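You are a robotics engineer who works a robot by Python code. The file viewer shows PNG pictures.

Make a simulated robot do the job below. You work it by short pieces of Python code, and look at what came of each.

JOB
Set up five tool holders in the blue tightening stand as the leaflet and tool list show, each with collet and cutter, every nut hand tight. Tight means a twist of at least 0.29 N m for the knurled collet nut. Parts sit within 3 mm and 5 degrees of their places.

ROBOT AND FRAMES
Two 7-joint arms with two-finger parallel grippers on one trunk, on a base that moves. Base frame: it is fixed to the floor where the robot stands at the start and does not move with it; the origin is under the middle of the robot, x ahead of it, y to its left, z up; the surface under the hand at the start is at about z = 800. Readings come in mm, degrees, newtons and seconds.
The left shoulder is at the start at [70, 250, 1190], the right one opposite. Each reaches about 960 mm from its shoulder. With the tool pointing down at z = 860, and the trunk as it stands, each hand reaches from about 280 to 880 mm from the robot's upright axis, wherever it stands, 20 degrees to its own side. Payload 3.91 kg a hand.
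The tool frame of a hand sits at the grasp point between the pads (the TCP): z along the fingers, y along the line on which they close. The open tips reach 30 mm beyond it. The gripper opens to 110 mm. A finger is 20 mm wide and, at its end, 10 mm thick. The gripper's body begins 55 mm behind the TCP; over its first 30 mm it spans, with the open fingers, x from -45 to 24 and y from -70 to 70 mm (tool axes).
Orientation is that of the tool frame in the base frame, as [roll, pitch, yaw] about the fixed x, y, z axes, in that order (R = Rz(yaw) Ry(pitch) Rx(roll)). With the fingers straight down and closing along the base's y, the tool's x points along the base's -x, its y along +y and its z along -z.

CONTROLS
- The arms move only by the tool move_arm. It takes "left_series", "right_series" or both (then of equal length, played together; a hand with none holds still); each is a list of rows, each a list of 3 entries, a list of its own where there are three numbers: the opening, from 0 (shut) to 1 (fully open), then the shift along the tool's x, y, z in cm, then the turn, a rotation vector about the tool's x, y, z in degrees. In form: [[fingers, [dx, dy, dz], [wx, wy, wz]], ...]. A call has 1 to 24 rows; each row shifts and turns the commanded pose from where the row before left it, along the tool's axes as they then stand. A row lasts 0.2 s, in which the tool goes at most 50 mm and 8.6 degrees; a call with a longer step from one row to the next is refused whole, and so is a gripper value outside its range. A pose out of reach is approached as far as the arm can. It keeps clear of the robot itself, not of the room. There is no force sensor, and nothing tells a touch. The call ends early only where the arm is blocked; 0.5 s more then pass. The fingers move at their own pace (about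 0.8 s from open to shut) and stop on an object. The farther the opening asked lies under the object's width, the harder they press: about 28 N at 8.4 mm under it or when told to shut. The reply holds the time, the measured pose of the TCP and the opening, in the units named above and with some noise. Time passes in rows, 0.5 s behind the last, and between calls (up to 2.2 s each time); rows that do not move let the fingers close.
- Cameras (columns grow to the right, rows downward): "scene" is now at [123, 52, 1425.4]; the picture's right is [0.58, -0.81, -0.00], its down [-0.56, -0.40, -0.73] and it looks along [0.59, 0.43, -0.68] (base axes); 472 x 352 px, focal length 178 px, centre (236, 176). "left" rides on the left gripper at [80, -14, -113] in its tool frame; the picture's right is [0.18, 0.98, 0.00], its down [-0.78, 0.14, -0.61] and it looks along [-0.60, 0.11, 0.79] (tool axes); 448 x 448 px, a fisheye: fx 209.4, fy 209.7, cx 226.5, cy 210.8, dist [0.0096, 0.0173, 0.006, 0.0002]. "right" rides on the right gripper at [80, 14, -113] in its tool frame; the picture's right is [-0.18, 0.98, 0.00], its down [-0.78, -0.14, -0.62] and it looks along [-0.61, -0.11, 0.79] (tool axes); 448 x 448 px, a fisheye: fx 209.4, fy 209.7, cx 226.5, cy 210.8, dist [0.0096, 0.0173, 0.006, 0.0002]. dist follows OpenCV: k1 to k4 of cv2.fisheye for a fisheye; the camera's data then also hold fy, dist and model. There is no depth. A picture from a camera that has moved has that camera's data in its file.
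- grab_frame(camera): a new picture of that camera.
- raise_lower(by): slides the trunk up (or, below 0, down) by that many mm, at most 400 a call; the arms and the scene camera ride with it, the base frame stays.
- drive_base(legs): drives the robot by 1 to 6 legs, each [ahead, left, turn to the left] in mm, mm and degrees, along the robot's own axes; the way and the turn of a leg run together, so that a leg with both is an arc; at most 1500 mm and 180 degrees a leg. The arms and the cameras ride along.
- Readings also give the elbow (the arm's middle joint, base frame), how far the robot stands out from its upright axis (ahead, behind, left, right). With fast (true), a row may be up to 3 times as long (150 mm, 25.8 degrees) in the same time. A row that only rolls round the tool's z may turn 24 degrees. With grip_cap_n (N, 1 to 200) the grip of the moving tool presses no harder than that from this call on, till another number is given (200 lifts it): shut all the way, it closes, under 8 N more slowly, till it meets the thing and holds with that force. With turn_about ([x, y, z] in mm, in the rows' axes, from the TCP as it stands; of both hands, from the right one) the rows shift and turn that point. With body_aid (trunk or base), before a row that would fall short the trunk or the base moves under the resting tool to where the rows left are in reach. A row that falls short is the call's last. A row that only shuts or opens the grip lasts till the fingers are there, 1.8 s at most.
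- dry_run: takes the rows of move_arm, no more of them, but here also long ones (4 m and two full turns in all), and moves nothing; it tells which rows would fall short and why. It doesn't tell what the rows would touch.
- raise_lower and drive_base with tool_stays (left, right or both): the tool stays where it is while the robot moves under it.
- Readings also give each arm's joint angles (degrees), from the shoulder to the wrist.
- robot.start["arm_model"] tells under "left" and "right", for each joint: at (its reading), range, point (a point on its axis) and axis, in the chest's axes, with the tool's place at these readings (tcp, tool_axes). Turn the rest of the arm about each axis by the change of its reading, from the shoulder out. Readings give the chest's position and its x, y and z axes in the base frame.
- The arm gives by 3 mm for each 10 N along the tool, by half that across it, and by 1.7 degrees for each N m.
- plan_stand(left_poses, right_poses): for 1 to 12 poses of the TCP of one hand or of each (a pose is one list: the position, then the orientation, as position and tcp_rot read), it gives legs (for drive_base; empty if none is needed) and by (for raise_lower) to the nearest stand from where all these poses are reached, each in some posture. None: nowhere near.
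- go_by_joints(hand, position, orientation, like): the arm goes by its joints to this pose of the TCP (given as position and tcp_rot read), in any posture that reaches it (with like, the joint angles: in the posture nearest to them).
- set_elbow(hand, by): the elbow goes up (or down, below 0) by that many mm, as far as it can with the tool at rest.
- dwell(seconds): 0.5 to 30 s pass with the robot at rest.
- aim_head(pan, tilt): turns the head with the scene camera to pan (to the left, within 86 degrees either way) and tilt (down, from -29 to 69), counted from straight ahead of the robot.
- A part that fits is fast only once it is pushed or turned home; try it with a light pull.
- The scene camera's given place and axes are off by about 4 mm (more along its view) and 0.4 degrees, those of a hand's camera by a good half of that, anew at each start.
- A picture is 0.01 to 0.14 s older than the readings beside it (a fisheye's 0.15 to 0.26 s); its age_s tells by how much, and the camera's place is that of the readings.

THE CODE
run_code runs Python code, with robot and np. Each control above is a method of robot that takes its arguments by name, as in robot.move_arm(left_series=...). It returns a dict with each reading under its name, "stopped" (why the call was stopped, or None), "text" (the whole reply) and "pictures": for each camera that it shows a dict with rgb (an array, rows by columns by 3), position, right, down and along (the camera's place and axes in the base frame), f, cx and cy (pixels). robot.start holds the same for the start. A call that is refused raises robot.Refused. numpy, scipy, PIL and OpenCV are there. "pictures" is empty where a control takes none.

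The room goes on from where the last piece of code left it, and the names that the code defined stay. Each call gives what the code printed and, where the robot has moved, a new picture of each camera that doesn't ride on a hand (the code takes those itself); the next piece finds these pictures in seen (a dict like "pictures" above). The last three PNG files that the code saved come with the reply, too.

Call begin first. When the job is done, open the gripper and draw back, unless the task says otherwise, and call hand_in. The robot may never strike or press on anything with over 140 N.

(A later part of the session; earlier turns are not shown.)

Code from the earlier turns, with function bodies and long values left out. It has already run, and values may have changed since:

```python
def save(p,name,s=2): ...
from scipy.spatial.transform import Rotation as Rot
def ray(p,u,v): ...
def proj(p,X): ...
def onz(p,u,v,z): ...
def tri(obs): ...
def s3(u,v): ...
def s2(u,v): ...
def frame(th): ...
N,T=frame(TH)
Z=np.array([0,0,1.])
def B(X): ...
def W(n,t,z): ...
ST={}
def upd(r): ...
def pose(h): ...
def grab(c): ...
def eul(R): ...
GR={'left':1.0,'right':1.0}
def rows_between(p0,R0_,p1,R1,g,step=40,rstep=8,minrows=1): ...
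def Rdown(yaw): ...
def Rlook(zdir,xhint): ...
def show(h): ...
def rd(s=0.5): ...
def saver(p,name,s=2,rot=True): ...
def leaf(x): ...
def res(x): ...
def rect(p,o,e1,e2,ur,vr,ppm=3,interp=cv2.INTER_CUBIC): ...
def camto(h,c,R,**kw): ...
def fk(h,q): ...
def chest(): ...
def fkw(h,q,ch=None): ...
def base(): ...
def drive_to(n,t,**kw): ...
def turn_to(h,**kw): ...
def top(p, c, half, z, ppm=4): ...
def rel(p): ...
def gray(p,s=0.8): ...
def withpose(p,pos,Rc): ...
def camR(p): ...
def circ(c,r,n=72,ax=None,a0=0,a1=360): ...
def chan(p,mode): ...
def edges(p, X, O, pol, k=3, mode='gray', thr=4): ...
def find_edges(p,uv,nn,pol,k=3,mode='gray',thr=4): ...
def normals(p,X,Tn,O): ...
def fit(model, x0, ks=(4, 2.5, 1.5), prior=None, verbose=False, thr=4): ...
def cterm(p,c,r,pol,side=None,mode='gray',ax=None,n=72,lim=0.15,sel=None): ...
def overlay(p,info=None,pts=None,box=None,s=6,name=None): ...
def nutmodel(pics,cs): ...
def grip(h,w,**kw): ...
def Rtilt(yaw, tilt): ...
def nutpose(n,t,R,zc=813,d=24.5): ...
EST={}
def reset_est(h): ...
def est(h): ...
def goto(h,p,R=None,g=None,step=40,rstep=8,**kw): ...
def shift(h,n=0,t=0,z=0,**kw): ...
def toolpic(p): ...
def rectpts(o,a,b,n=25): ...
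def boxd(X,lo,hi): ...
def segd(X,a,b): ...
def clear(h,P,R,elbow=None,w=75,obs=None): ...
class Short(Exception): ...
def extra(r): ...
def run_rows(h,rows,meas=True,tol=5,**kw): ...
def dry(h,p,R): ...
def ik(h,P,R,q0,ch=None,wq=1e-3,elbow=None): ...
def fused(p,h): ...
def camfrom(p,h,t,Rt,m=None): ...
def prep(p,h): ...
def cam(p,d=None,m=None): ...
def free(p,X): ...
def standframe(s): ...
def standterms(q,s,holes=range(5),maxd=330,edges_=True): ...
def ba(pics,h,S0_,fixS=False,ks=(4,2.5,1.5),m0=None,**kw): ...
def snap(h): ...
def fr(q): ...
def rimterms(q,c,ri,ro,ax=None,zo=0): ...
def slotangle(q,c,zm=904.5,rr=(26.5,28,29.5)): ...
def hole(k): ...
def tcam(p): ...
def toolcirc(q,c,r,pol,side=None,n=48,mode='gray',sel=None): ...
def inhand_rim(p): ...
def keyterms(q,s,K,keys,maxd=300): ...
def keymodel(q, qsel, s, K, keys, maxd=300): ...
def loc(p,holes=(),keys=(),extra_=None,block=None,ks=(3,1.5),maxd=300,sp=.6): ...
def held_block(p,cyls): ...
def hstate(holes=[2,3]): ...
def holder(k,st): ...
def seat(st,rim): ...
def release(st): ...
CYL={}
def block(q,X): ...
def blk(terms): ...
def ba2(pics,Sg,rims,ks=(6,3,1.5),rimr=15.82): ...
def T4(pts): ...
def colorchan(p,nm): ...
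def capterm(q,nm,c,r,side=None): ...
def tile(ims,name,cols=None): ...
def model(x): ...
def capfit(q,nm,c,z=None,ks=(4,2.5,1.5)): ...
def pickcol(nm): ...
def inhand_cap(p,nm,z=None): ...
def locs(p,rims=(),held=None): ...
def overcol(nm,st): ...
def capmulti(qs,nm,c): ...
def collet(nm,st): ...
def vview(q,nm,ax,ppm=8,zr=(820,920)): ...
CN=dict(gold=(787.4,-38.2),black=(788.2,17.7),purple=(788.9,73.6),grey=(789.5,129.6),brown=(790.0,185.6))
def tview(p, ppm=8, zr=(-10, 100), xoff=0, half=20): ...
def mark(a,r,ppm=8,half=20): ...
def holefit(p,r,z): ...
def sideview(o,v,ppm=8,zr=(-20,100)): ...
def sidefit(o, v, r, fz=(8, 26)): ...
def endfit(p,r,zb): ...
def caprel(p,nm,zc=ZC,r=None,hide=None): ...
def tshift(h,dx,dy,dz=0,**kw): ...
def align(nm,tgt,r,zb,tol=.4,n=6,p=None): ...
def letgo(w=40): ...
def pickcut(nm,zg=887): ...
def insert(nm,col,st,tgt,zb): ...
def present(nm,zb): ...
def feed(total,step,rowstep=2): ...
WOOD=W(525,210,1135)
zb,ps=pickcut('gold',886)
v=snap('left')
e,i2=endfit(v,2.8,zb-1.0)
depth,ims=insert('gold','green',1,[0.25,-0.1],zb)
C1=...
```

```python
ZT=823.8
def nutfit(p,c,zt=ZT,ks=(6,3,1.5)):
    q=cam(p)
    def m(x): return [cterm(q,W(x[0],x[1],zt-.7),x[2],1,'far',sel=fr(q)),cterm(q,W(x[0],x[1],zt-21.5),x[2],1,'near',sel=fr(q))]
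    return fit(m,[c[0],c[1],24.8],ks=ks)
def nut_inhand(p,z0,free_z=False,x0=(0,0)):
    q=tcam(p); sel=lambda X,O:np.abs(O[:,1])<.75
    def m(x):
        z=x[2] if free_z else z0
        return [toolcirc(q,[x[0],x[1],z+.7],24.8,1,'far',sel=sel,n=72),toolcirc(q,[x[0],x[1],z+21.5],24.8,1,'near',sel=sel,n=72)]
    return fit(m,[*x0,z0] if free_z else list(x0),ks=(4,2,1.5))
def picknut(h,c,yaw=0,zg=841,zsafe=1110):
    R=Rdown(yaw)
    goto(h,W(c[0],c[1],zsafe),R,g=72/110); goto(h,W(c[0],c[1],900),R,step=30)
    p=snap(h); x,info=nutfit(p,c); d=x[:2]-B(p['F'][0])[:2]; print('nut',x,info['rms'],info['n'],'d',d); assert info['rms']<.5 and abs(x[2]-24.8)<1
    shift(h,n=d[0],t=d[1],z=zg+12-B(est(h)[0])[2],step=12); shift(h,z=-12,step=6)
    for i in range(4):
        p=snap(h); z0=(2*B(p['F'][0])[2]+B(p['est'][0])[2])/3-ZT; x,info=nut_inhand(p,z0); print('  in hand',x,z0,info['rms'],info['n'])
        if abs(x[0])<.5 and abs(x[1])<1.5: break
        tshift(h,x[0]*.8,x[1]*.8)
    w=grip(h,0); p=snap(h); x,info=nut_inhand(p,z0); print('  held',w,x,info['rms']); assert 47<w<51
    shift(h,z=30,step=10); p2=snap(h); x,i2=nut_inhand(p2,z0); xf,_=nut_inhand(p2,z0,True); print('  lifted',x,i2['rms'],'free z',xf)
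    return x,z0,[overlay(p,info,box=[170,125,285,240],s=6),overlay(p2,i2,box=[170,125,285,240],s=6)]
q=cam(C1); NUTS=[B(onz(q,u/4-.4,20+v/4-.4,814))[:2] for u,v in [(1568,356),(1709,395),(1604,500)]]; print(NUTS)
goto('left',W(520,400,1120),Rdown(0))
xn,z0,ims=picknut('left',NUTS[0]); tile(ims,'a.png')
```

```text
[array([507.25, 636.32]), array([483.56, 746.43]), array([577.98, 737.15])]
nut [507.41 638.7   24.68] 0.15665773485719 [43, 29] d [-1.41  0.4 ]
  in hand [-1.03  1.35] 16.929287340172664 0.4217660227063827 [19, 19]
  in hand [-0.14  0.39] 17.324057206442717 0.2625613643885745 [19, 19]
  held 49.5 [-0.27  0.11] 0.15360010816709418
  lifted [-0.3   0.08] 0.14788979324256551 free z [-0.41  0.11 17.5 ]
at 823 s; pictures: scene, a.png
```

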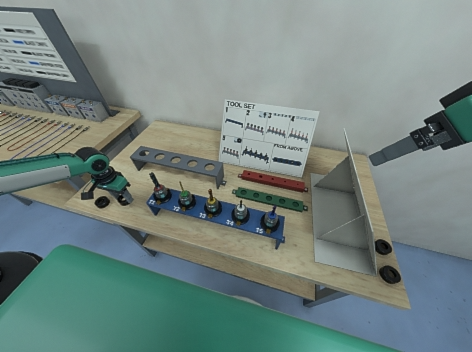

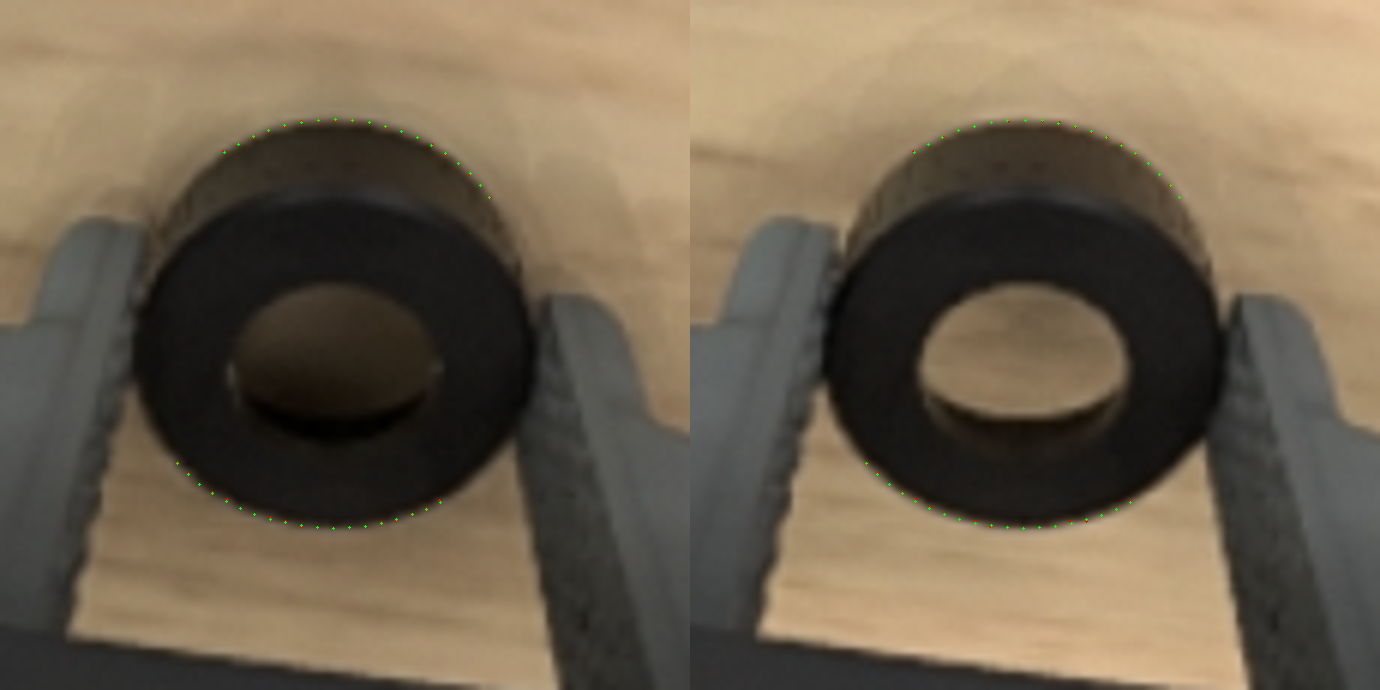

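```python
def HN(z0): return [(26,z0,z0+23)]
def where(st,z0,h='left'):
    p=snap(h); t,Rt=locs(p,[],HN(z0)); c=Rt.T@(W(*hole(st),947)-t)
    return p,B(t),c
def nut_to(st,xn,z0,yaw=0):
    R=Rdown(yaw); c=W(*hole(st),0)-R@np.r_[xn,0]
    goto('left',est('left')[0]*[1,1,0]+1110*Z,step=35); goto('left',c+1110*Z,R); goto('left',c+1072*Z,R,step=15)
    p,t,c=where(st,z0); print('tcp',t,'nose in tool',c,p['d'],p['info']['rms'],p['info']['n']); d=c[:2]-xn; assert np.abs(d).max()<4
    tshift('left',*d*.8); shift('left',z=956+z0+22.5+4-t[2],step=8)
    ims=[overlay(p,p['info'],box=[150,70,310,240],s=4)]
    for i in range(4):
        p,t,c=where(st,z0); d=c[:2]-xn; print('tcp',t,'nose in tool',c,p['d'],p['info']['rms'],p['info']['n'])
        if np.hypot(*d)<.6: break
        tshift('left',*d*.75)
    return ims+[overlay(p,p['info'],box=[150,70,310,240],s=4)]
ims=nut_to(2,xn,z0)
ps,ok=feed(8,8); 
if ok: p2,ok=feed(16,2); ps+=p2
print(nut_inhand(ps[-1],z0)[0]); tile(ims+[overlay(ps[-1],box=[150,70,310,240],s=4)],'a.png')
```

```text
tcp [ 530.12  262.31 1070.2 ] nose in tool [ -0.18  -0.89 123.21] [-0.11  0.39  0.03  0.04  0.01 -0.01] 0.054219120704478964 [0, 2]
tcp [ 529.07  261.46 1001.78] nose in tool [-1.5  -0.28 54.78] [-0.97  0.29 -0.3   0.07  0.05  0.07] 0.1727513296923046 [66, 8]
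tcp [ 530.34  261.32 1001.74] nose in tool [-0.26 -0.14 54.74] [-1.22 -0.03 -0.08  0.06  0.08  0.09] 0.1820990836743647 [65, 8]
  cmd z 993.2 lag [ 0.12  0.5  -0.87] rot [-180.0, 0.1, -162.5]
  cmd z 991.2 lag [-0.66 -0.27 -0.56] rot [-180.0, 0.1, -162.5]
  cmd z 989.2 lag [-0.4   2.15 -0.  ] rot [-180.0, 0.1, -162.5]
  cmd z 987.2 lag [-0.52  0.49 -0.4 ] rot [179.8, 0.1, -162.3]
  cmd z 985.2 lag [-1.35  0.23 -0.66] rot [179.8, 0.1, -162.3]
  cmd z 983.2 lag [-0.36  0.66 -0.28] rot [179.8, 0.1, -162.3]
  cmd z 981.2 lag [ 0.31  1.52 -0.84] rot [179.8, 0.1, -162.3]
  cmd z 979.2 lag [-0.14  0.88 -0.71] rot [180.0, -0.1, -162.5]
  cmd z 977.2 lag [-0.23  0.91  1.29] rot [180.0, -0.1, -162.5]
[-0.41  0.19]
at 843 s; pictures: scene, a.png
```

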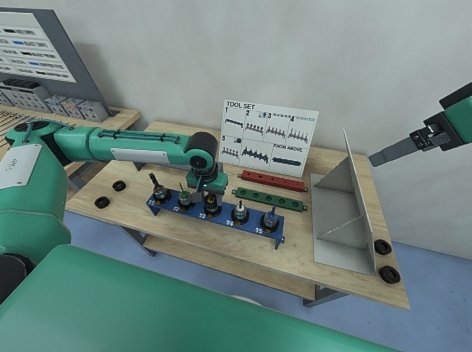

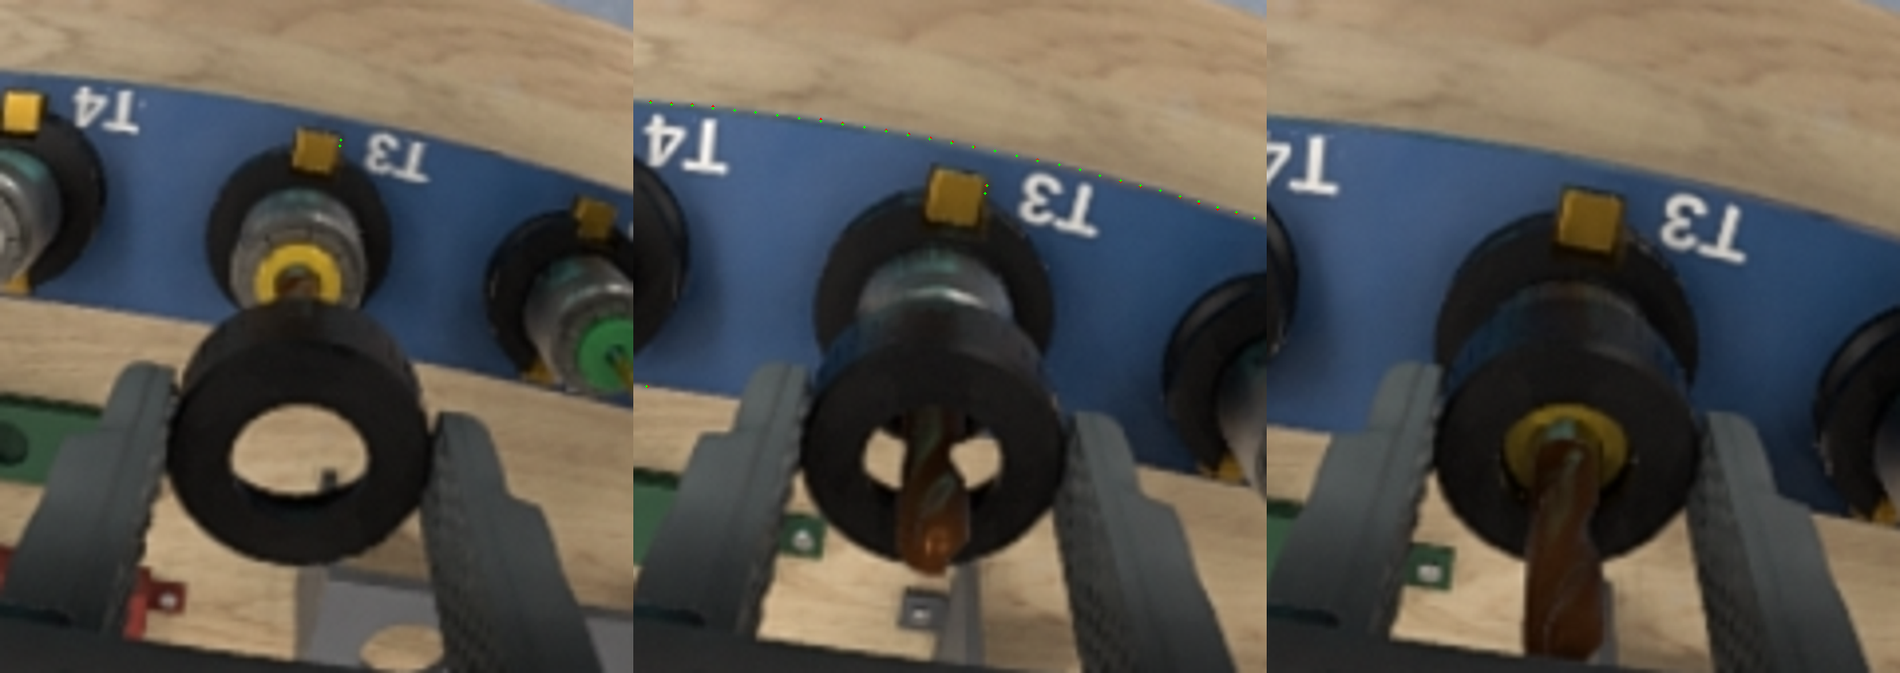

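```python
def yawof(R): 
    x=R[:,0]; return np.degrees(np.arctan2(-(x@T),-(x@N)))
def spin(deg,dz=0,h='left',rate=8.4):
    # deg>0: clockwise from above; dz>0: down
    n=int(np.ceil(abs(deg)/rate)); rows=[[GR[h],[0,0,dz/n/10],[0,0,deg/n]] for i in range(n)]
    return run_rows(h,rows,meas=False)
def twist(h='left'):
    # lag of the measured turn behind the commanded one, clockwise positive (deg)
    return np.degrees(Rot.from_matrix(pose(h)[1].T@est(h)[1]).as_rotvec())
def state(st,z0,tag=''):
    p=snap('left'); t,Rt=locs(p,[],HN(z0)); c=Rt.T@(W(*hole(st),947)-t); e=p['est']
    lagr=np.degrees(Rot.from_matrix(Rt.T@e[1]).as_rotvec()); lagF=np.degrees(Rot.from_matrix(p['F'][1].T@e[1]).as_rotvec())
    print(f"{tag} yaw {yawof(e[1]):.0f} q7 {ST['left_joint angles'][6]} w {ST['left_grip_width']} cmdz {B(e[0])[2]:.1f} zF {B(p['F'][0])[2]:.2f} zV {B(t)[2]:.2f} nose {c[:2]} lagXY {B(t-e[0])[:2]} lagrot {lagF} n {p['info']['n']}")
    return p
shift('left',z=-0.8,meas=False); s0=state(2,z0,'start')
spin(-70); s1=state(2,z0,'back')
spin(70,0.3); s2_=state(2,z0,'cw70')
spin(90,0.4); s3_=state(2,z0,'cw160')
spin(100,0.4); s4=state(2,z0,'cw260')
tile([overlay(p,box=[130,70,330,250],s=3) for p in (s0,s1,s2_,s3_,s4)],'a.png',3)
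```

```text
start yaw -0 q7 79.1 w 49.6 cmdz 976.4 zF 978.53 zV 978.72 nose [-0.4  -0.33] lagXY [-0.89  1.06] lagrot [ 0.08 -0.13  0.02] n [73, 10]
back yaw 70 q7 148.7 w 49.3 cmdz 976.4 zF 976.98 zV 976.74 nose [-0.39  0.34] lagXY [-0.39  0.35] lagrot [ 0.    0.05 -0.28] n [40, 2]
cw70 yaw -0 q7 79.1 w 49.3 cmdz 976.1 zF 977.04 zV 976.97 nose [-0.38  0.19] lagXY [-0.93  0.61] lagrot [-0.01 -0.11 -0.05] n [74, 10]
cw160 yaw -90 q7 -10.7 w 49.3 cmdz 975.7 zF 975.69 zV 976.48 nose [-0.28 -0.54] lagXY [0.07 1.04] lagrot [-0.21 -0.1  -0.15] n [37, 1]
cw260 yaw 170 q7 -110.5 w 49.3 cmdz 975.3 zF 975.35 zV 975.74 nose [-0.34  0.05] lagXY [-0.23  0.84] lagrot [-0.13 -0.02 -0.25] n [69, 12]
at 856 s; pictures: scene, a.png
```

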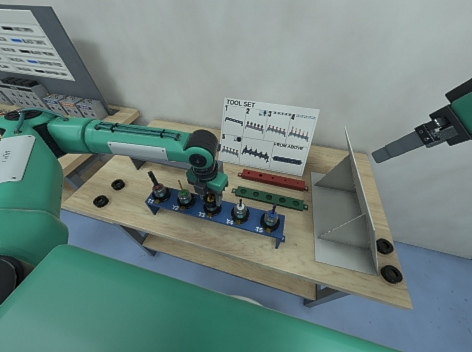

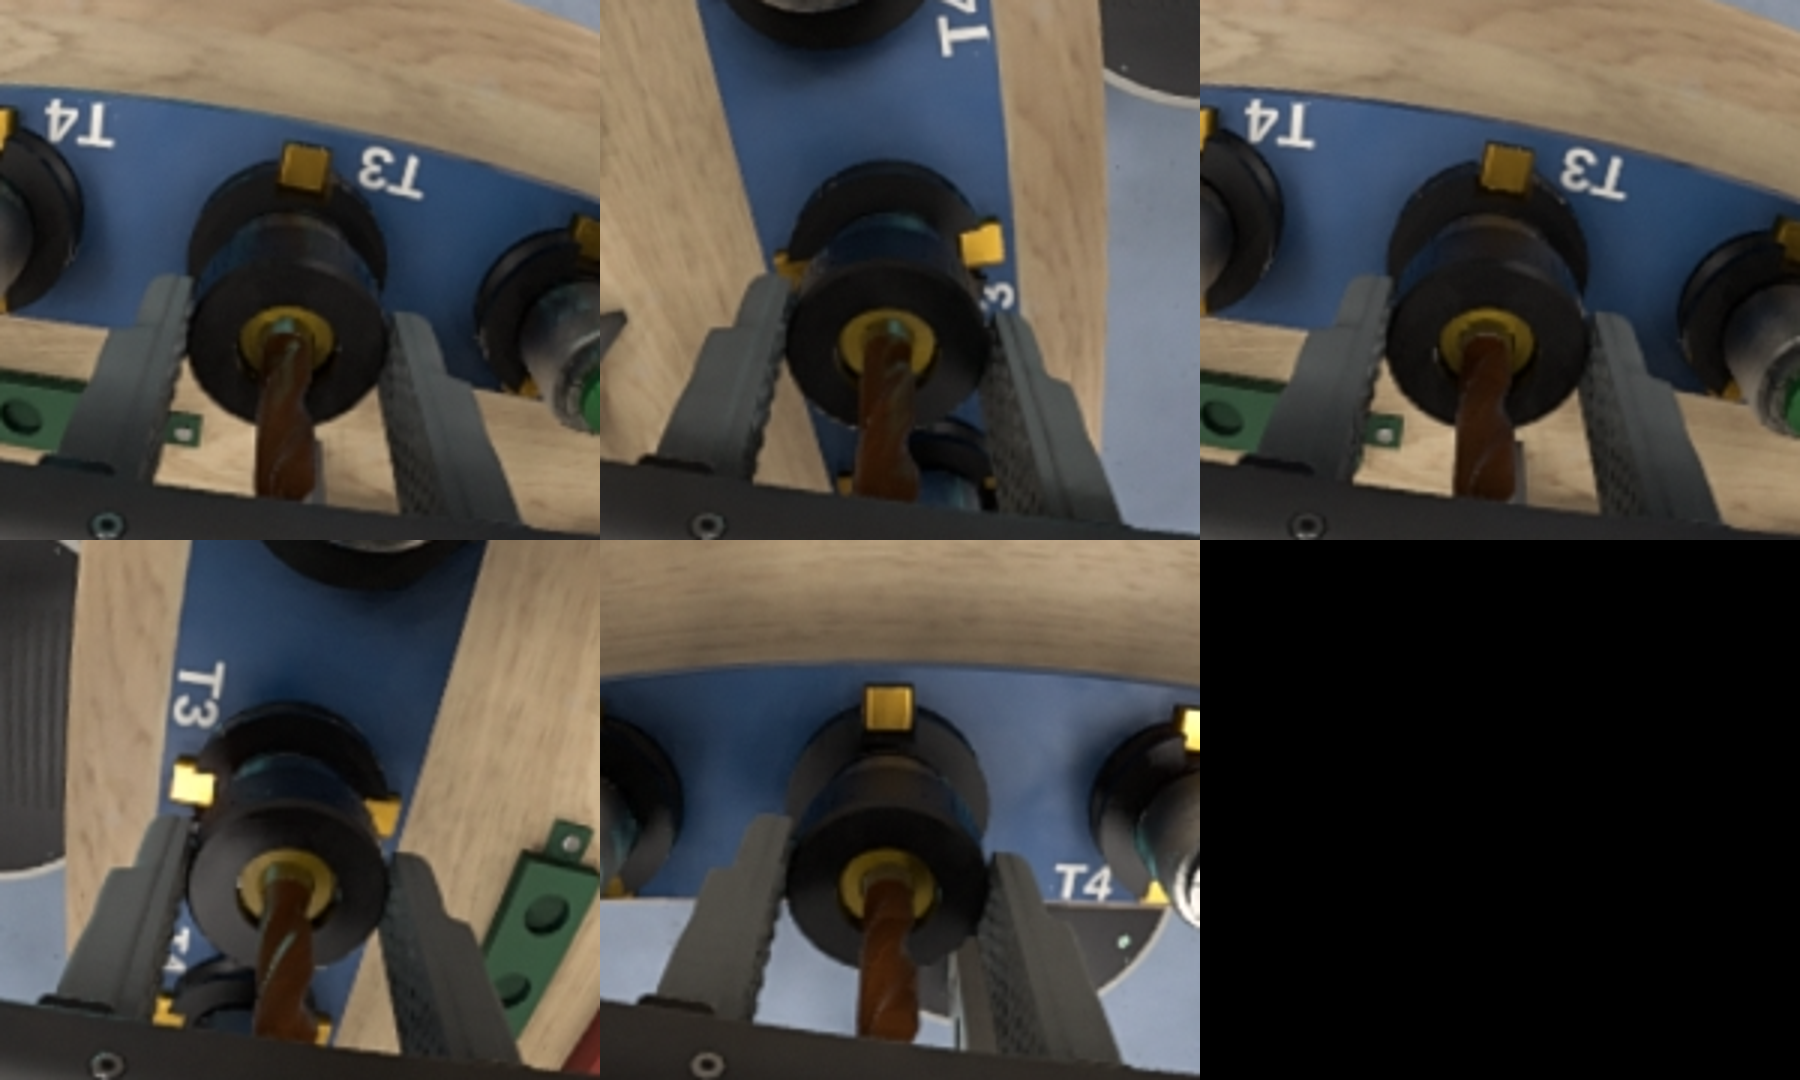

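```python
shift('left',z=3,step=2,meas=False); s5=state(2,z0,'pull'); print(nut_inhand(s5,z0,True)[0],nut_inhand(s4,z0,True)[0])
shift('left',z=-3,step=2,meas=False); s6=state(2,z0,'back')
tile([overlay(p,box=[150,90,310,250],s=4) for p in (s4,s5,s6)],'a.png',3)
```

```text
pull yaw 170 q7 -110.4 w 49.3 cmdz 978.3 zF 975.45 zV 975.68 nose [-0.11  0.04] lagXY [-0.45  0.89] lagrot [-0.11 -0.03 -0.25] n [68, 12]
[-0.13 -0.13 15.83] [-0.15 -0.09 15.83]
back yaw 170 q7 -110.4 w 49.3 cmdz 975.3 zF 975.43 zV 975.78 nose [-0.17  0.15] lagXY [-0.37  0.99] lagrot [-0.13 -0.05 -0.24] n [69, 12]
at 858 s; pictures: scene, a.png
```

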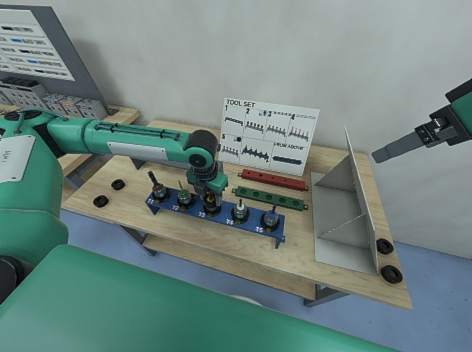

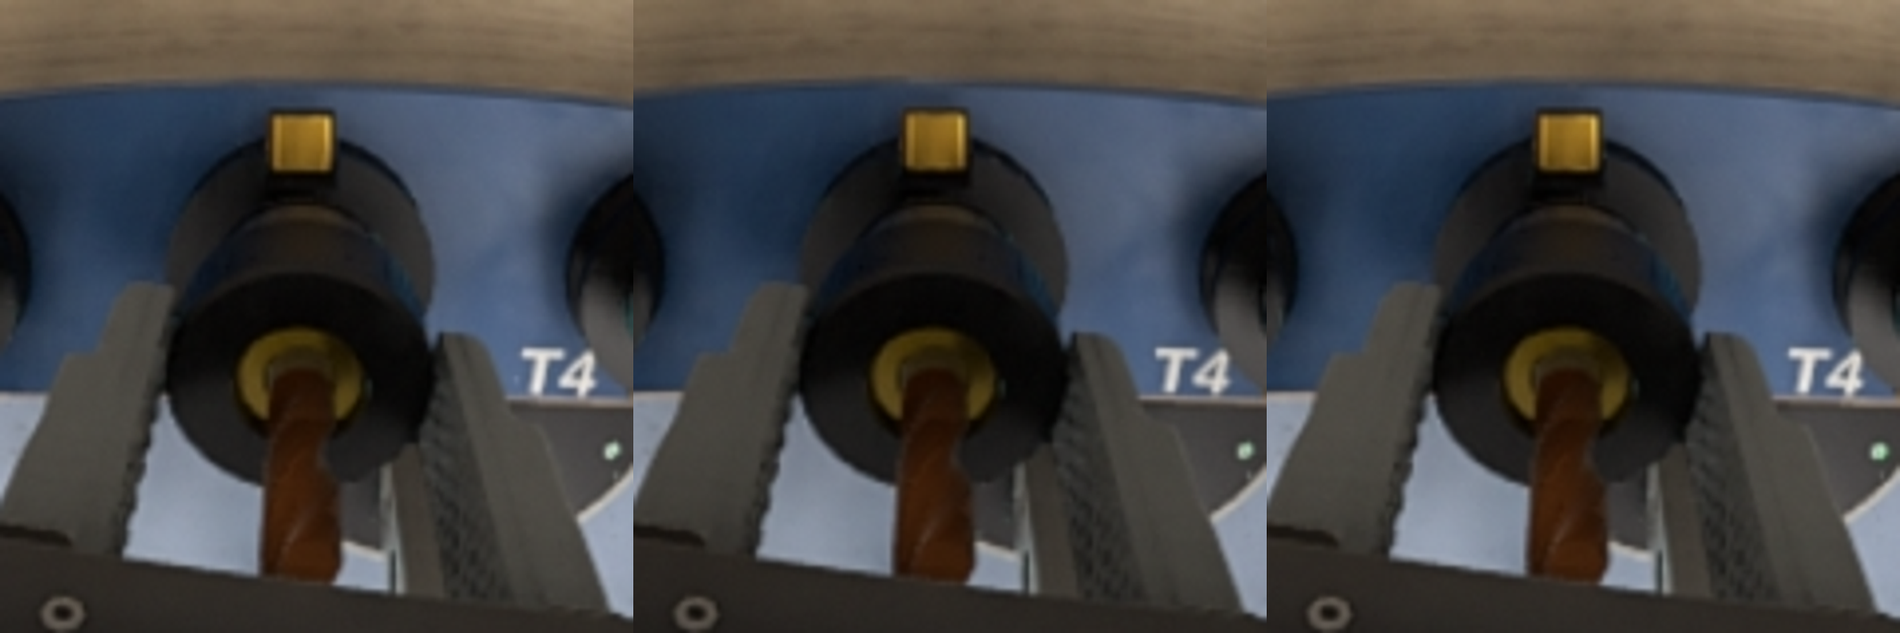

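```python
def brief(tag=''):
    p,R=pose('left'); e=est('left'); tw=twist()
    print(f"{tag} yaw {yawof(e[1]):.0f} q7 {ST['left_joint angles'][6]} w {ST['left_grip_width']} lag {B(p-e[0])} z {B(p)[2]:.1f} twist {tw}"); return tw[2]
def regrip(back):
    grip('left',64); 
    n=int(np.ceil(back/20)); run_rows('left',[[GR['left'],[0,0,0],[0,0,-back/n]]]*n,meas=False)
    brief('open'); return grip('left',0)
def stroke(total,inc,lim=0.9):
    done=0
    while done<total-1e-6:
        d=min(inc,total-done); spin(d,d/360*1.5); done+=d
        if brief(f' +{done:.0f}')>lim: return done,True
    return done,False
regrip(260); s7=state(2,z0,'gripped')
print(stroke(280,40)); s8=state(2,z0,'end')
tile([overlay(p,box=[150,90,310,250],s=4) for p in (s7,s8)],'a.png',3)
```

```text
open yaw 70 q7 149.3 w 64.7 lag [-1.6   1.49  0.46] z 975.8 twist [0.1 0.3 0.1]
gripped yaw 70 q7 149.3 w 49.1 cmdz 975.3 zF 976.37 zV 976.30 nose [ 0.18 -0.46] lagXY [-0.84  1.11] lagrot [0.2  0.15 0.24] n [39, 2]
 +40 yaw 30 q7 109.2 w 49.1 lag [-1.47  1.24  2.13] z 977.3 twist [ 0.17  0.03 -0.1 ]
 +80 yaw -10 q7 69.4 w 49.1 lag [-1.5   1.14  2.09] z 977.1 twist [ 0.11 -0.1   0.1 ]
 +120 yaw -50 q7 29.4 w 49.1 lag [-1.5   1.14  2.06] z 976.9 twist [ 0.05 -0.08  0.1 ]
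 +160 yaw -90 q7 -10.4 w 49.1 lag [-0.15  1.45  0.93] z 975.6 twist [ 0.   -0.03 -0.1 ]
 +200 yaw -130 q7 -50.3 w 49.1 lag [-0.24  1.48  0.89] z 975.4 twist [ 0.01 -0.16  0.1 ]
 +240 yaw -170 q7 -90.2 w 49.1 lag [0.2  1.55 0.96] z 975.3 twist [-0.05 -0.11 -0.  ]
 +280 yaw 150 q7 -130.1 w 49.1 lag [0.39 1.49 1.03] z 975.2 twist [0.02 0.2  0.3 ]
(280, False)
end yaw 150 q7 -130.1 w 49.1 cmdz 974.2 zF 974.88 zV 975.62 nose [-0.38  0.94] lagXY [0.59 1.61] lagrot [-0.03  0.22  0.32] n [81, 10]
at 873 s; pictures: scene, a.png
```

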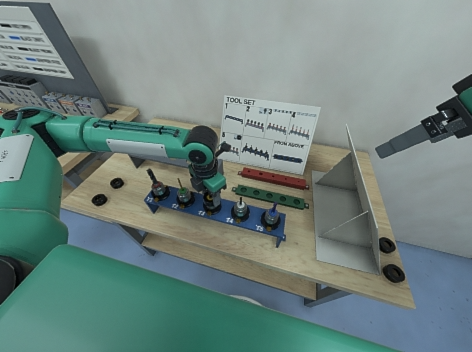

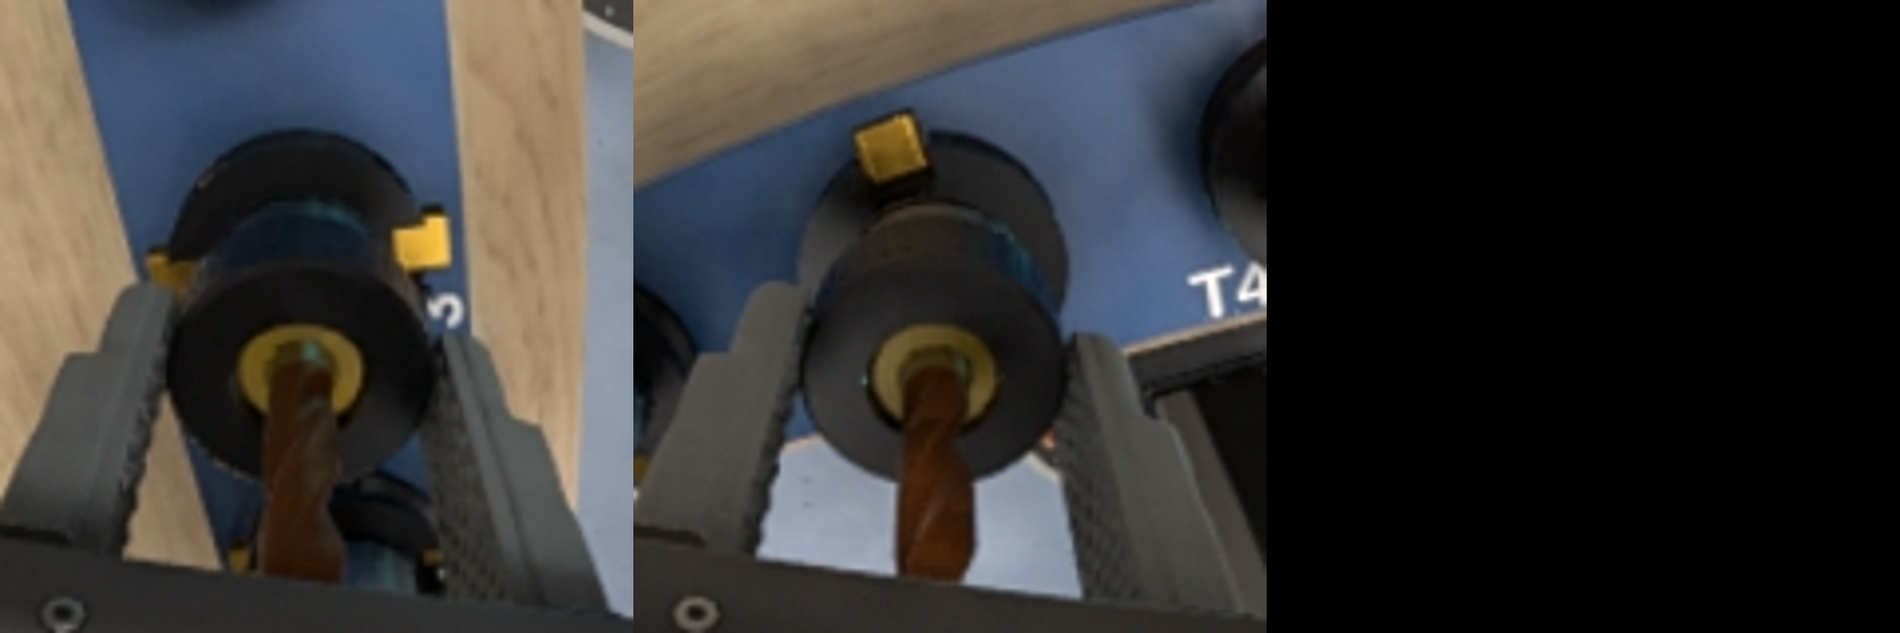

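```python
for k in range(2):
    regrip(yawback:=(70-yawof(est('left')[1]))%360); sA=state(2,z0,'gripped')
    done,tight=stroke(280,40); sB=state(2,z0,'end')
    if tight: break
print(done,tight)
tile([overlay(p,box=[150,90,310,250],s=4) for p in (sA,sB)],'a.png',2)
```

```text
open yaw 70 q7 149.2 w 64.4 lag [-0.13  0.5   1.53] z 975.7 twist [0.3  0.39 0.2 ]
gripped yaw 70 q7 149.1 w 49.4 cmdz 974.2 zF 975.55 zV 975.54 nose [ 0.05 -0.01] lagXY [-0.41  0.82] lagrot [0.31 0.09 0.22] n [39, 2]
 +40 yaw 30 q7 109.5 w 49.4 lag [-0.42  0.59  1.59] z 975.6 twist [0.17 0.23 0.2 ]
 +80 yaw -10 q7 69.1 w 49.4 lag [-0.29  0.66  1.56] z 975.4 twist [ 0.21 -0.3  -0.  ]
 +120 yaw -50 q7 29.5 w 49.4 lag [-0.39  0.69  1.63] z 975.3 twist [ 0.15 -0.18 -0.1 ]
 +160 yaw -90 q7 -10.6 w 49.4 lag [0.43 0.64 2.09] z 975.6 twist [ 0.1  -0.13 -0.2 ]
 +200 yaw -130 q7 -50.5 w 49.4 lag [0.43 0.64 2.16] z 975.5 twist [ 0.11 -0.16 -0.2 ]
 +240 yaw -170 q7 -90.6 w 49.4 lag [0.53 0.61 2.13] z 975.3 twist [-0.05 -0.01 -0.1 ]
 +280 yaw 150 q7 -130.3 w 49.4 lag [0.62 0.58 2.29] z 975.3 twist [-0.08  0.1   0.1 ]
end yaw 150 q7 -130.3 w 49.4 cmdz 973.0 zF 975.16 zV 975.02 nose [-0.56  1.15] lagXY [0.81 1.72] lagrot [-0.08  0.06  0.04] n [81, 10]
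open yaw 70 q7 149.6 w 64.5 lag [-0.87  1.16  2.39] z 975.4 twist [0.2 0.1 0.5]
gripped yaw 70 q7 149.1 w 49.3 cmdz 973.0 zF 975.70 zV 975.46 nose [-0.5  -0.37] lagXY [-0.93  0.47] lagrot [ 0.28 -0.03 -0.02] n [39, 2]
 +40 yaw 30 q7 109.4 w 49.3 lag [-0.84  0.93  2.66] z 975.5 twist [0.17 0.13 0.2 ]
 +80 yaw -10 q7 69.5 w 49.3 lag [-0.84  1.25  2.73] z 975.4 twist [ 0.11 -0.2   0.1 ]
 +120 yaw -50 q7 29.4 w 49.3 lag [-0.53  1.26  2.69] z 975.2 twist [ 0.15 -0.28  0.1 ]
 +160 yaw -90 q7 -10.3 w 49.3 lag [-0.31  1.29  2.66] z 975.0 twist [ 0.1  -0.23  0.1 ]
 +200 yaw -130 q7 -50.3 w 49.3 lag [-0.47  1.76  2.23] z 974.4 twist [0.11 0.04 0.1 ]
 +240 yaw -170 q7 -90.6 w 49.3 lag [-0.25  1.48  2.19] z 974.2 twist [-0.05  0.19 -0.1 ]
 +280 yaw 150 q7 -130.3 w 49.4 lag [-0.53  1.26  2.26] z 974.1 twist [ 0.12 -0.   -0.  ]
end yaw 150 q7 -130.4 w 49.3 cmdz 971.8 zF 974.79 zV 974.91 nose [-0.78  0.62] lagXY [0.76 1.16] lagrot [ 0.03 -0.07 -0.11] n [81, 10]
280 False
at 905 s; pictures: scene, a.png
```

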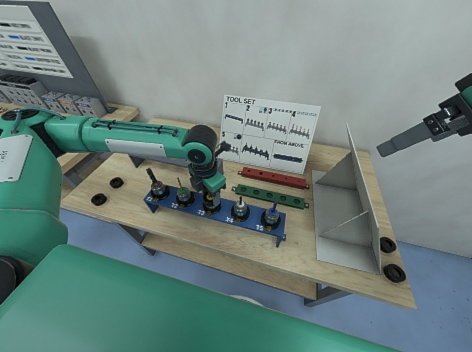

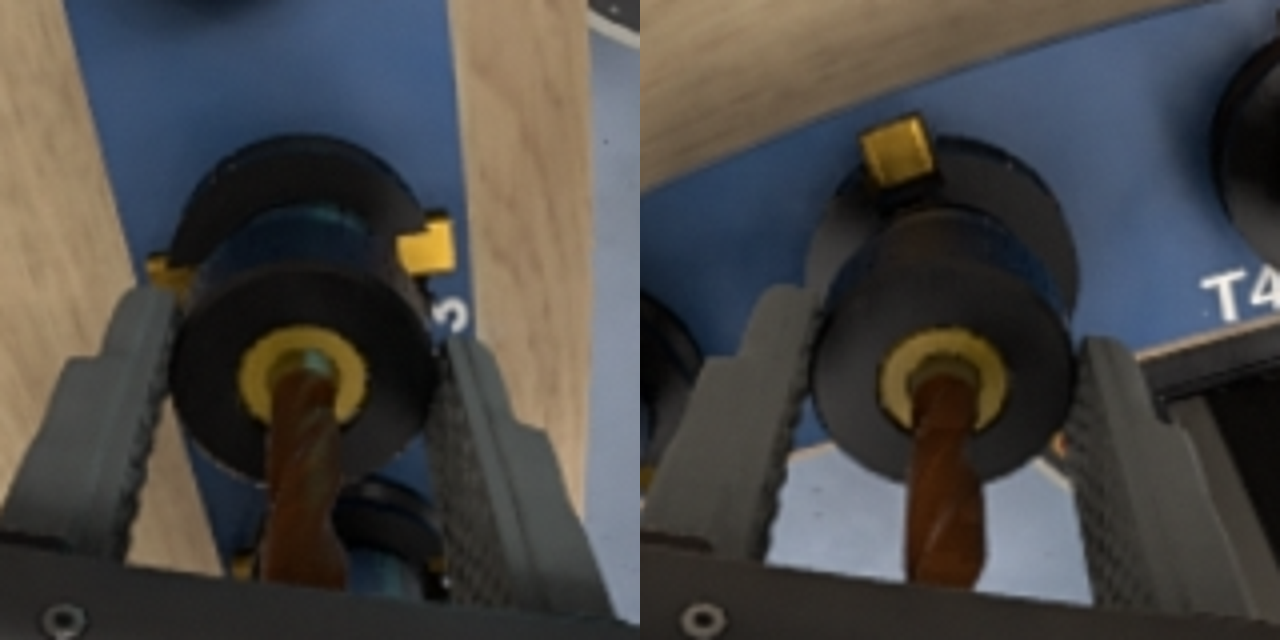

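```python
grip('left',66); EST['left'][0]=EST['left'][0]+Z*3.9
n=11; run_rows('left',[[GR['left'],[0,0,0],[0,0,-210/n]]]*n,meas=False); brief('open')
N1=snap('left'); locs(N1,[],[(26,17,45)])
def nutz(p,st,z=957):
    q=cam(p,p['d']); c=hole(st)
    def m(x): return [cterm(q,W(c[0]+x[1],c[1]+x[2],x[0]-.7),24.8,1,'far',sel=lambda X,O:free(q,X)&(np.abs(O@p['F'][1][:,1])>.3),n=72)]
    x,info=fit(m,[z,0,0],ks=(3,2,1.5),prior=lambda x:x[1:]*10); return x,info
N1['mask']=prep(dict(N1),'left')['mask']
print(nutz(N1,2)[0])
def nutbottom(p,st,z=935):
    q=cam(p,p['d']); c=hole(st)
    def m(x): return [cterm(q,W(c[0],c[1],x[0]),24.8,1,'near',sel=lambda X,O:(O@p['F'][1][:,0])>.85,n=144)]
    x,info=fit(m,[z],ks=(3,2,1.5),thr=2); return x,info
for p in (s0,s2_): 
    p['mask']=prep(dict(p),'left')['mask']; print(nutz(p,2,960)[0])
tile([overlay(p,box=[170,110,285,245],s=5) for p in (s0,s2_,N1)],'a.png')
```

```text
open yaw 0 q7 79.5 w 66.1 lag [-1.14 -0.02 -0.44] z 975.3 twist [ 0.23 -0.5   0.2 ]
[955.65  -0.01   0.03]
[961.23  -0.     0.02]
[960.77   0.    -0.  ]
at 910 s; pictures: scene, a.png
```

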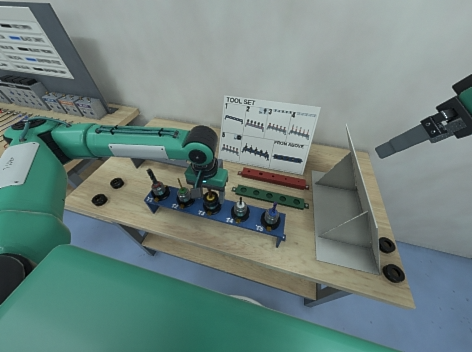

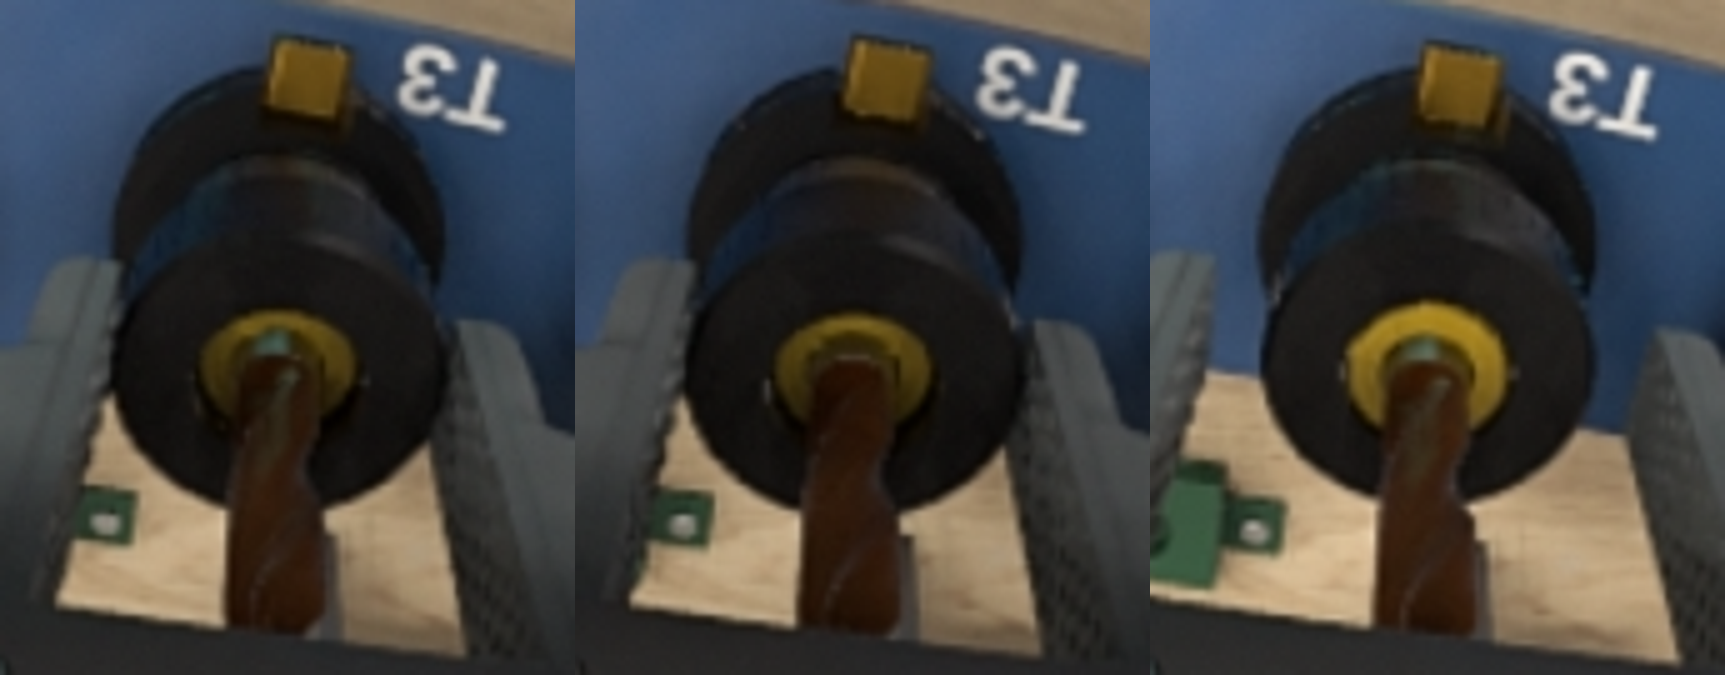

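```python
def spin(deg,dz=0,h='left',rate=8.4):
    n=int(np.ceil(abs(deg)/rate)); return run_rows(h,[[GR[h],[0,0,0],[0,0,deg/n]] for i in range(n)],meas=False)
shift('left',n=-.7,z=-3,meas=False)
regrip(70); sA=state(2,z0,'gripped')
done,tight=stroke(280,20); sB=state(2,z0,'end'); print(done,tight)
tile([overlay(p,box=[150,90,310,250],s=4) for p in (sA,sB)],'a.png',2)
```

```text
open yaw 70 q7 149.3 w 64.1 lag [-1.12  1.14 -0.74] z 972.0 twist [0.5  0.09 0.2 ]
gripped yaw 70 q7 149.6 w 49.3 cmdz 972.7 zF 972.63 zV 972.22 nose [ 0.26 -0.45] lagXY [-0.12  1.14] lagrot [0.24 0.23 0.42] n [39, 2]
 +20 yaw 50 q7 129.7 w 49.3 lag [-0.53  1.37 -0.84] z 971.9 twist [0.19 0.26 0.3 ]
 +40 yaw 30 q7 109.9 w 49.3 lag [ 0.18  0.94 -0.44] z 972.3 twist [0.27 0.03 0.4 ]
 +60 yaw 10 q7 89.8 w 49.3 lag [ 0.15  0.84 -0.54] z 972.2 twist [0.25 0.01 0.4 ]
 +80 yaw -10 q7 69.9 w 49.3 lag [ 0.12  0.75 -0.64] z 972.1 twist [ 0.11 -0.    0.3 ]
 +100 yaw -30 q7 49.8 w 49.3 lag [ 0.12  0.75 -0.74] z 972.0 twist [-0.02  0.1   0.3 ]
 +120 yaw -50 q7 29.8 w 49.3 lag [-0.01  0.68 -0.74] z 972.0 twist [ 0.15 -0.08  0.2 ]
 +140 yaw -70 q7 9.8 w 49.3 lag [-0.07  0.81 -0.84] z 971.9 twist [0.02 0.04 0.1 ]
 +160 yaw -90 q7 -10.2 w 49.3 lag [-0.1   0.71 -0.94] z 971.8 twist [-0.1  -0.13  0.1 ]
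 +180 yaw -110 q7 -30.2 w 49.3 lag [ 0.34  0.78 -1.14] z 971.6 twist [-0.  -0.1  0.1]
 +200 yaw -130 q7 -50.0 w 49.3 lag [ 0.21  0.72 -1.14] z 971.6 twist [ 0.01 -0.16  0.2 ]
 +220 yaw -150 q7 -70.2 w 49.2 lag [ 0.21  0.72 -1.24] z 971.5 twist [ 0.03 -0.13 -0.  ]
 +240 yaw -170 q7 -90.0 w 49.2 lag [ 0.12  0.75 -1.24] z 971.5 twist [-0.15 -0.11 -0.  ]
 +260 yaw 170 q7 -110.1 w 49.2 lag [ 0.15  0.84 -1.34] z 971.4 twist [-0.11 -0.    0.1 ]
 +280 yaw 150 q7 -130.2 w 49.2 lag [ 0.18  0.94 -1.44] z 971.3 twist [0.12 0.1  0.  ]
end yaw 150 q7 -130.2 w 49.2 cmdz 972.7 zF 971.66 zV 971.63 nose [-0.04  0.82] lagXY [0.91 1.72] lagrot [ 0.02 -0.03 -0.04] n [80, 10]
280 False
at 927 s; pictures: scene, a.png
```

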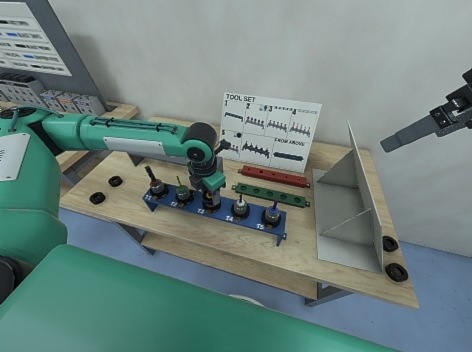

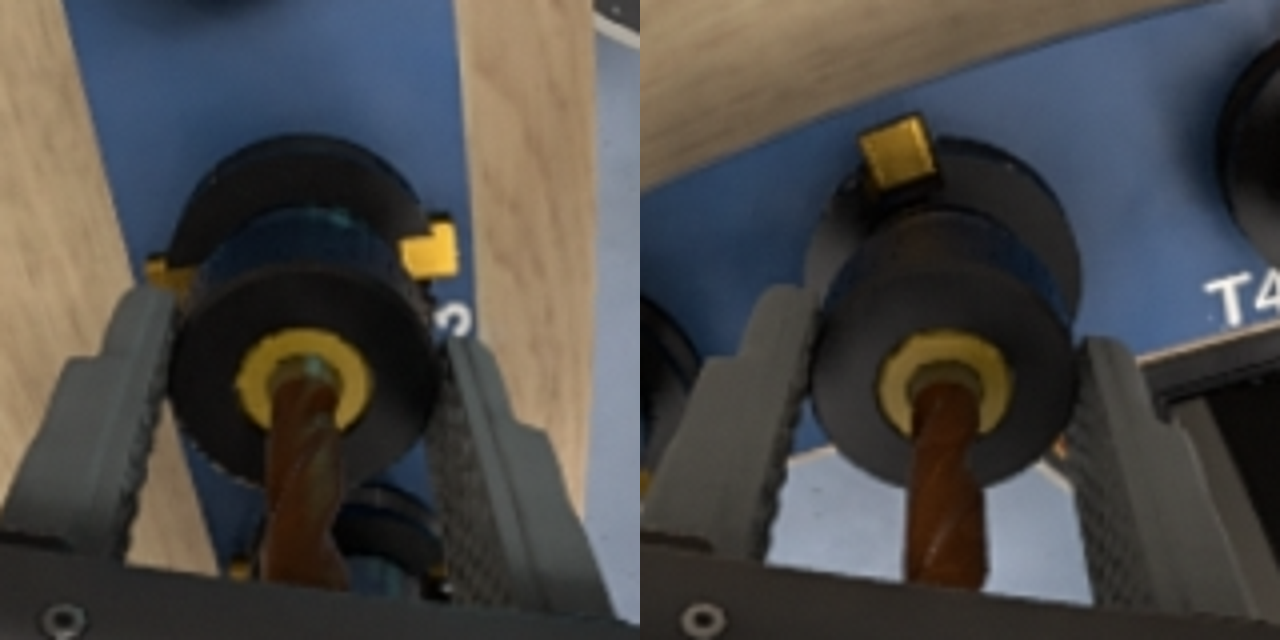

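```python
def brief(tag='',pr=True):
    p,R=pose('left'); e=est('left'); tw=twist()
    TR.append((round(yawof(e[1])),round(B(p)[2],1),round(tw[2],1)))
    if pr: print(f"{tag} yaw {yawof(e[1]):.0f} q7 {ST['left_joint angles'][6]} w {ST['left_grip_width']} lag {B(p-e[0])} z {B(p)[2]:.1f} twist {tw}")
    return tw[2]
TR=[]
def regrip(back,dz=0):
    grip('left',64)
    n=int(np.ceil(back/20)); run_rows('left',[[GR['left'],[0,0,0],[0,0,-back/n]]]*n,meas=False)
    if dz: shift('left',z=-dz,meas=False)
    return grip('left',0)
def stroke(total,inc,lim=0.95):
    done=0; TR.clear(); tight=False
    while done<total-1e-6:
        d=min(inc,total-done); spin(d); done+=d
        if brief(pr=False)>lim: tight=True; break
    print('z',[float(t[1]) for t in TR],'\ntwist',[float(t[2]) for t in TR]); return done,tight
for k in range(2):
    regrip((70-yawof(est('left')[1]))%360,1.2); sA=state(2,z0,'gripped')
    done,tight=stroke(280,20); sB=state(2,z0,'end'); print(done,tight)
    if tight: break
tile([overlay(p,box=[150,90,310,250],s=4) for p in (sA,sB)],'a.png',2)
```

```text
gripped yaw 70 q7 149.5 w 49.5 cmdz 971.5 zF 971.11 zV 971.06 nose [-0.57 -0.47] lagXY [-0.33  0.34] lagrot [0.43 0.17 0.08] n [38, 2]
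z [971.1, 971.0, 971.4, 971.4, 971.4, 971.5, 971.0, 971.3, 971.1, 971.1, 970.4, 970.2, 971.3, 971.6] 
twist [0.0, 0.1, 0.1, 0.3, 0.5, -0.0, 0.6, 0.8, 0.4, 0.8, 0.4, 0.3, -0.2, -0.1]
end yaw 150 q7 -130.4 w 49.5 cmdz 971.5 zF 971.87 zV 971.89 nose [0.81 0.92] lagXY [0.35 2.16] lagrot [ 0.04  0.27 -0.06] n [79, 10]
280 False
gripped yaw 70 q7 149.3 w 49.1 cmdz 970.3 zF 969.48 zV 970.15 nose [ 0.21 -0.51] lagXY [-0.11  1.1 ] lagrot [ 0.43  0.19 -0.17] n [38, 2]
z [969.1] 
twist [1.0]
end yaw 50 q7 130.3 w 49.1 cmdz 970.3 zF 970.09 zV 970.32 nose [ 0.59 -0.01] lagXY [0.58 1.24] lagrot [0.14 0.08 0.74] n [39, 4]
20 True
at 955 s; pictures: scene, a.png
```

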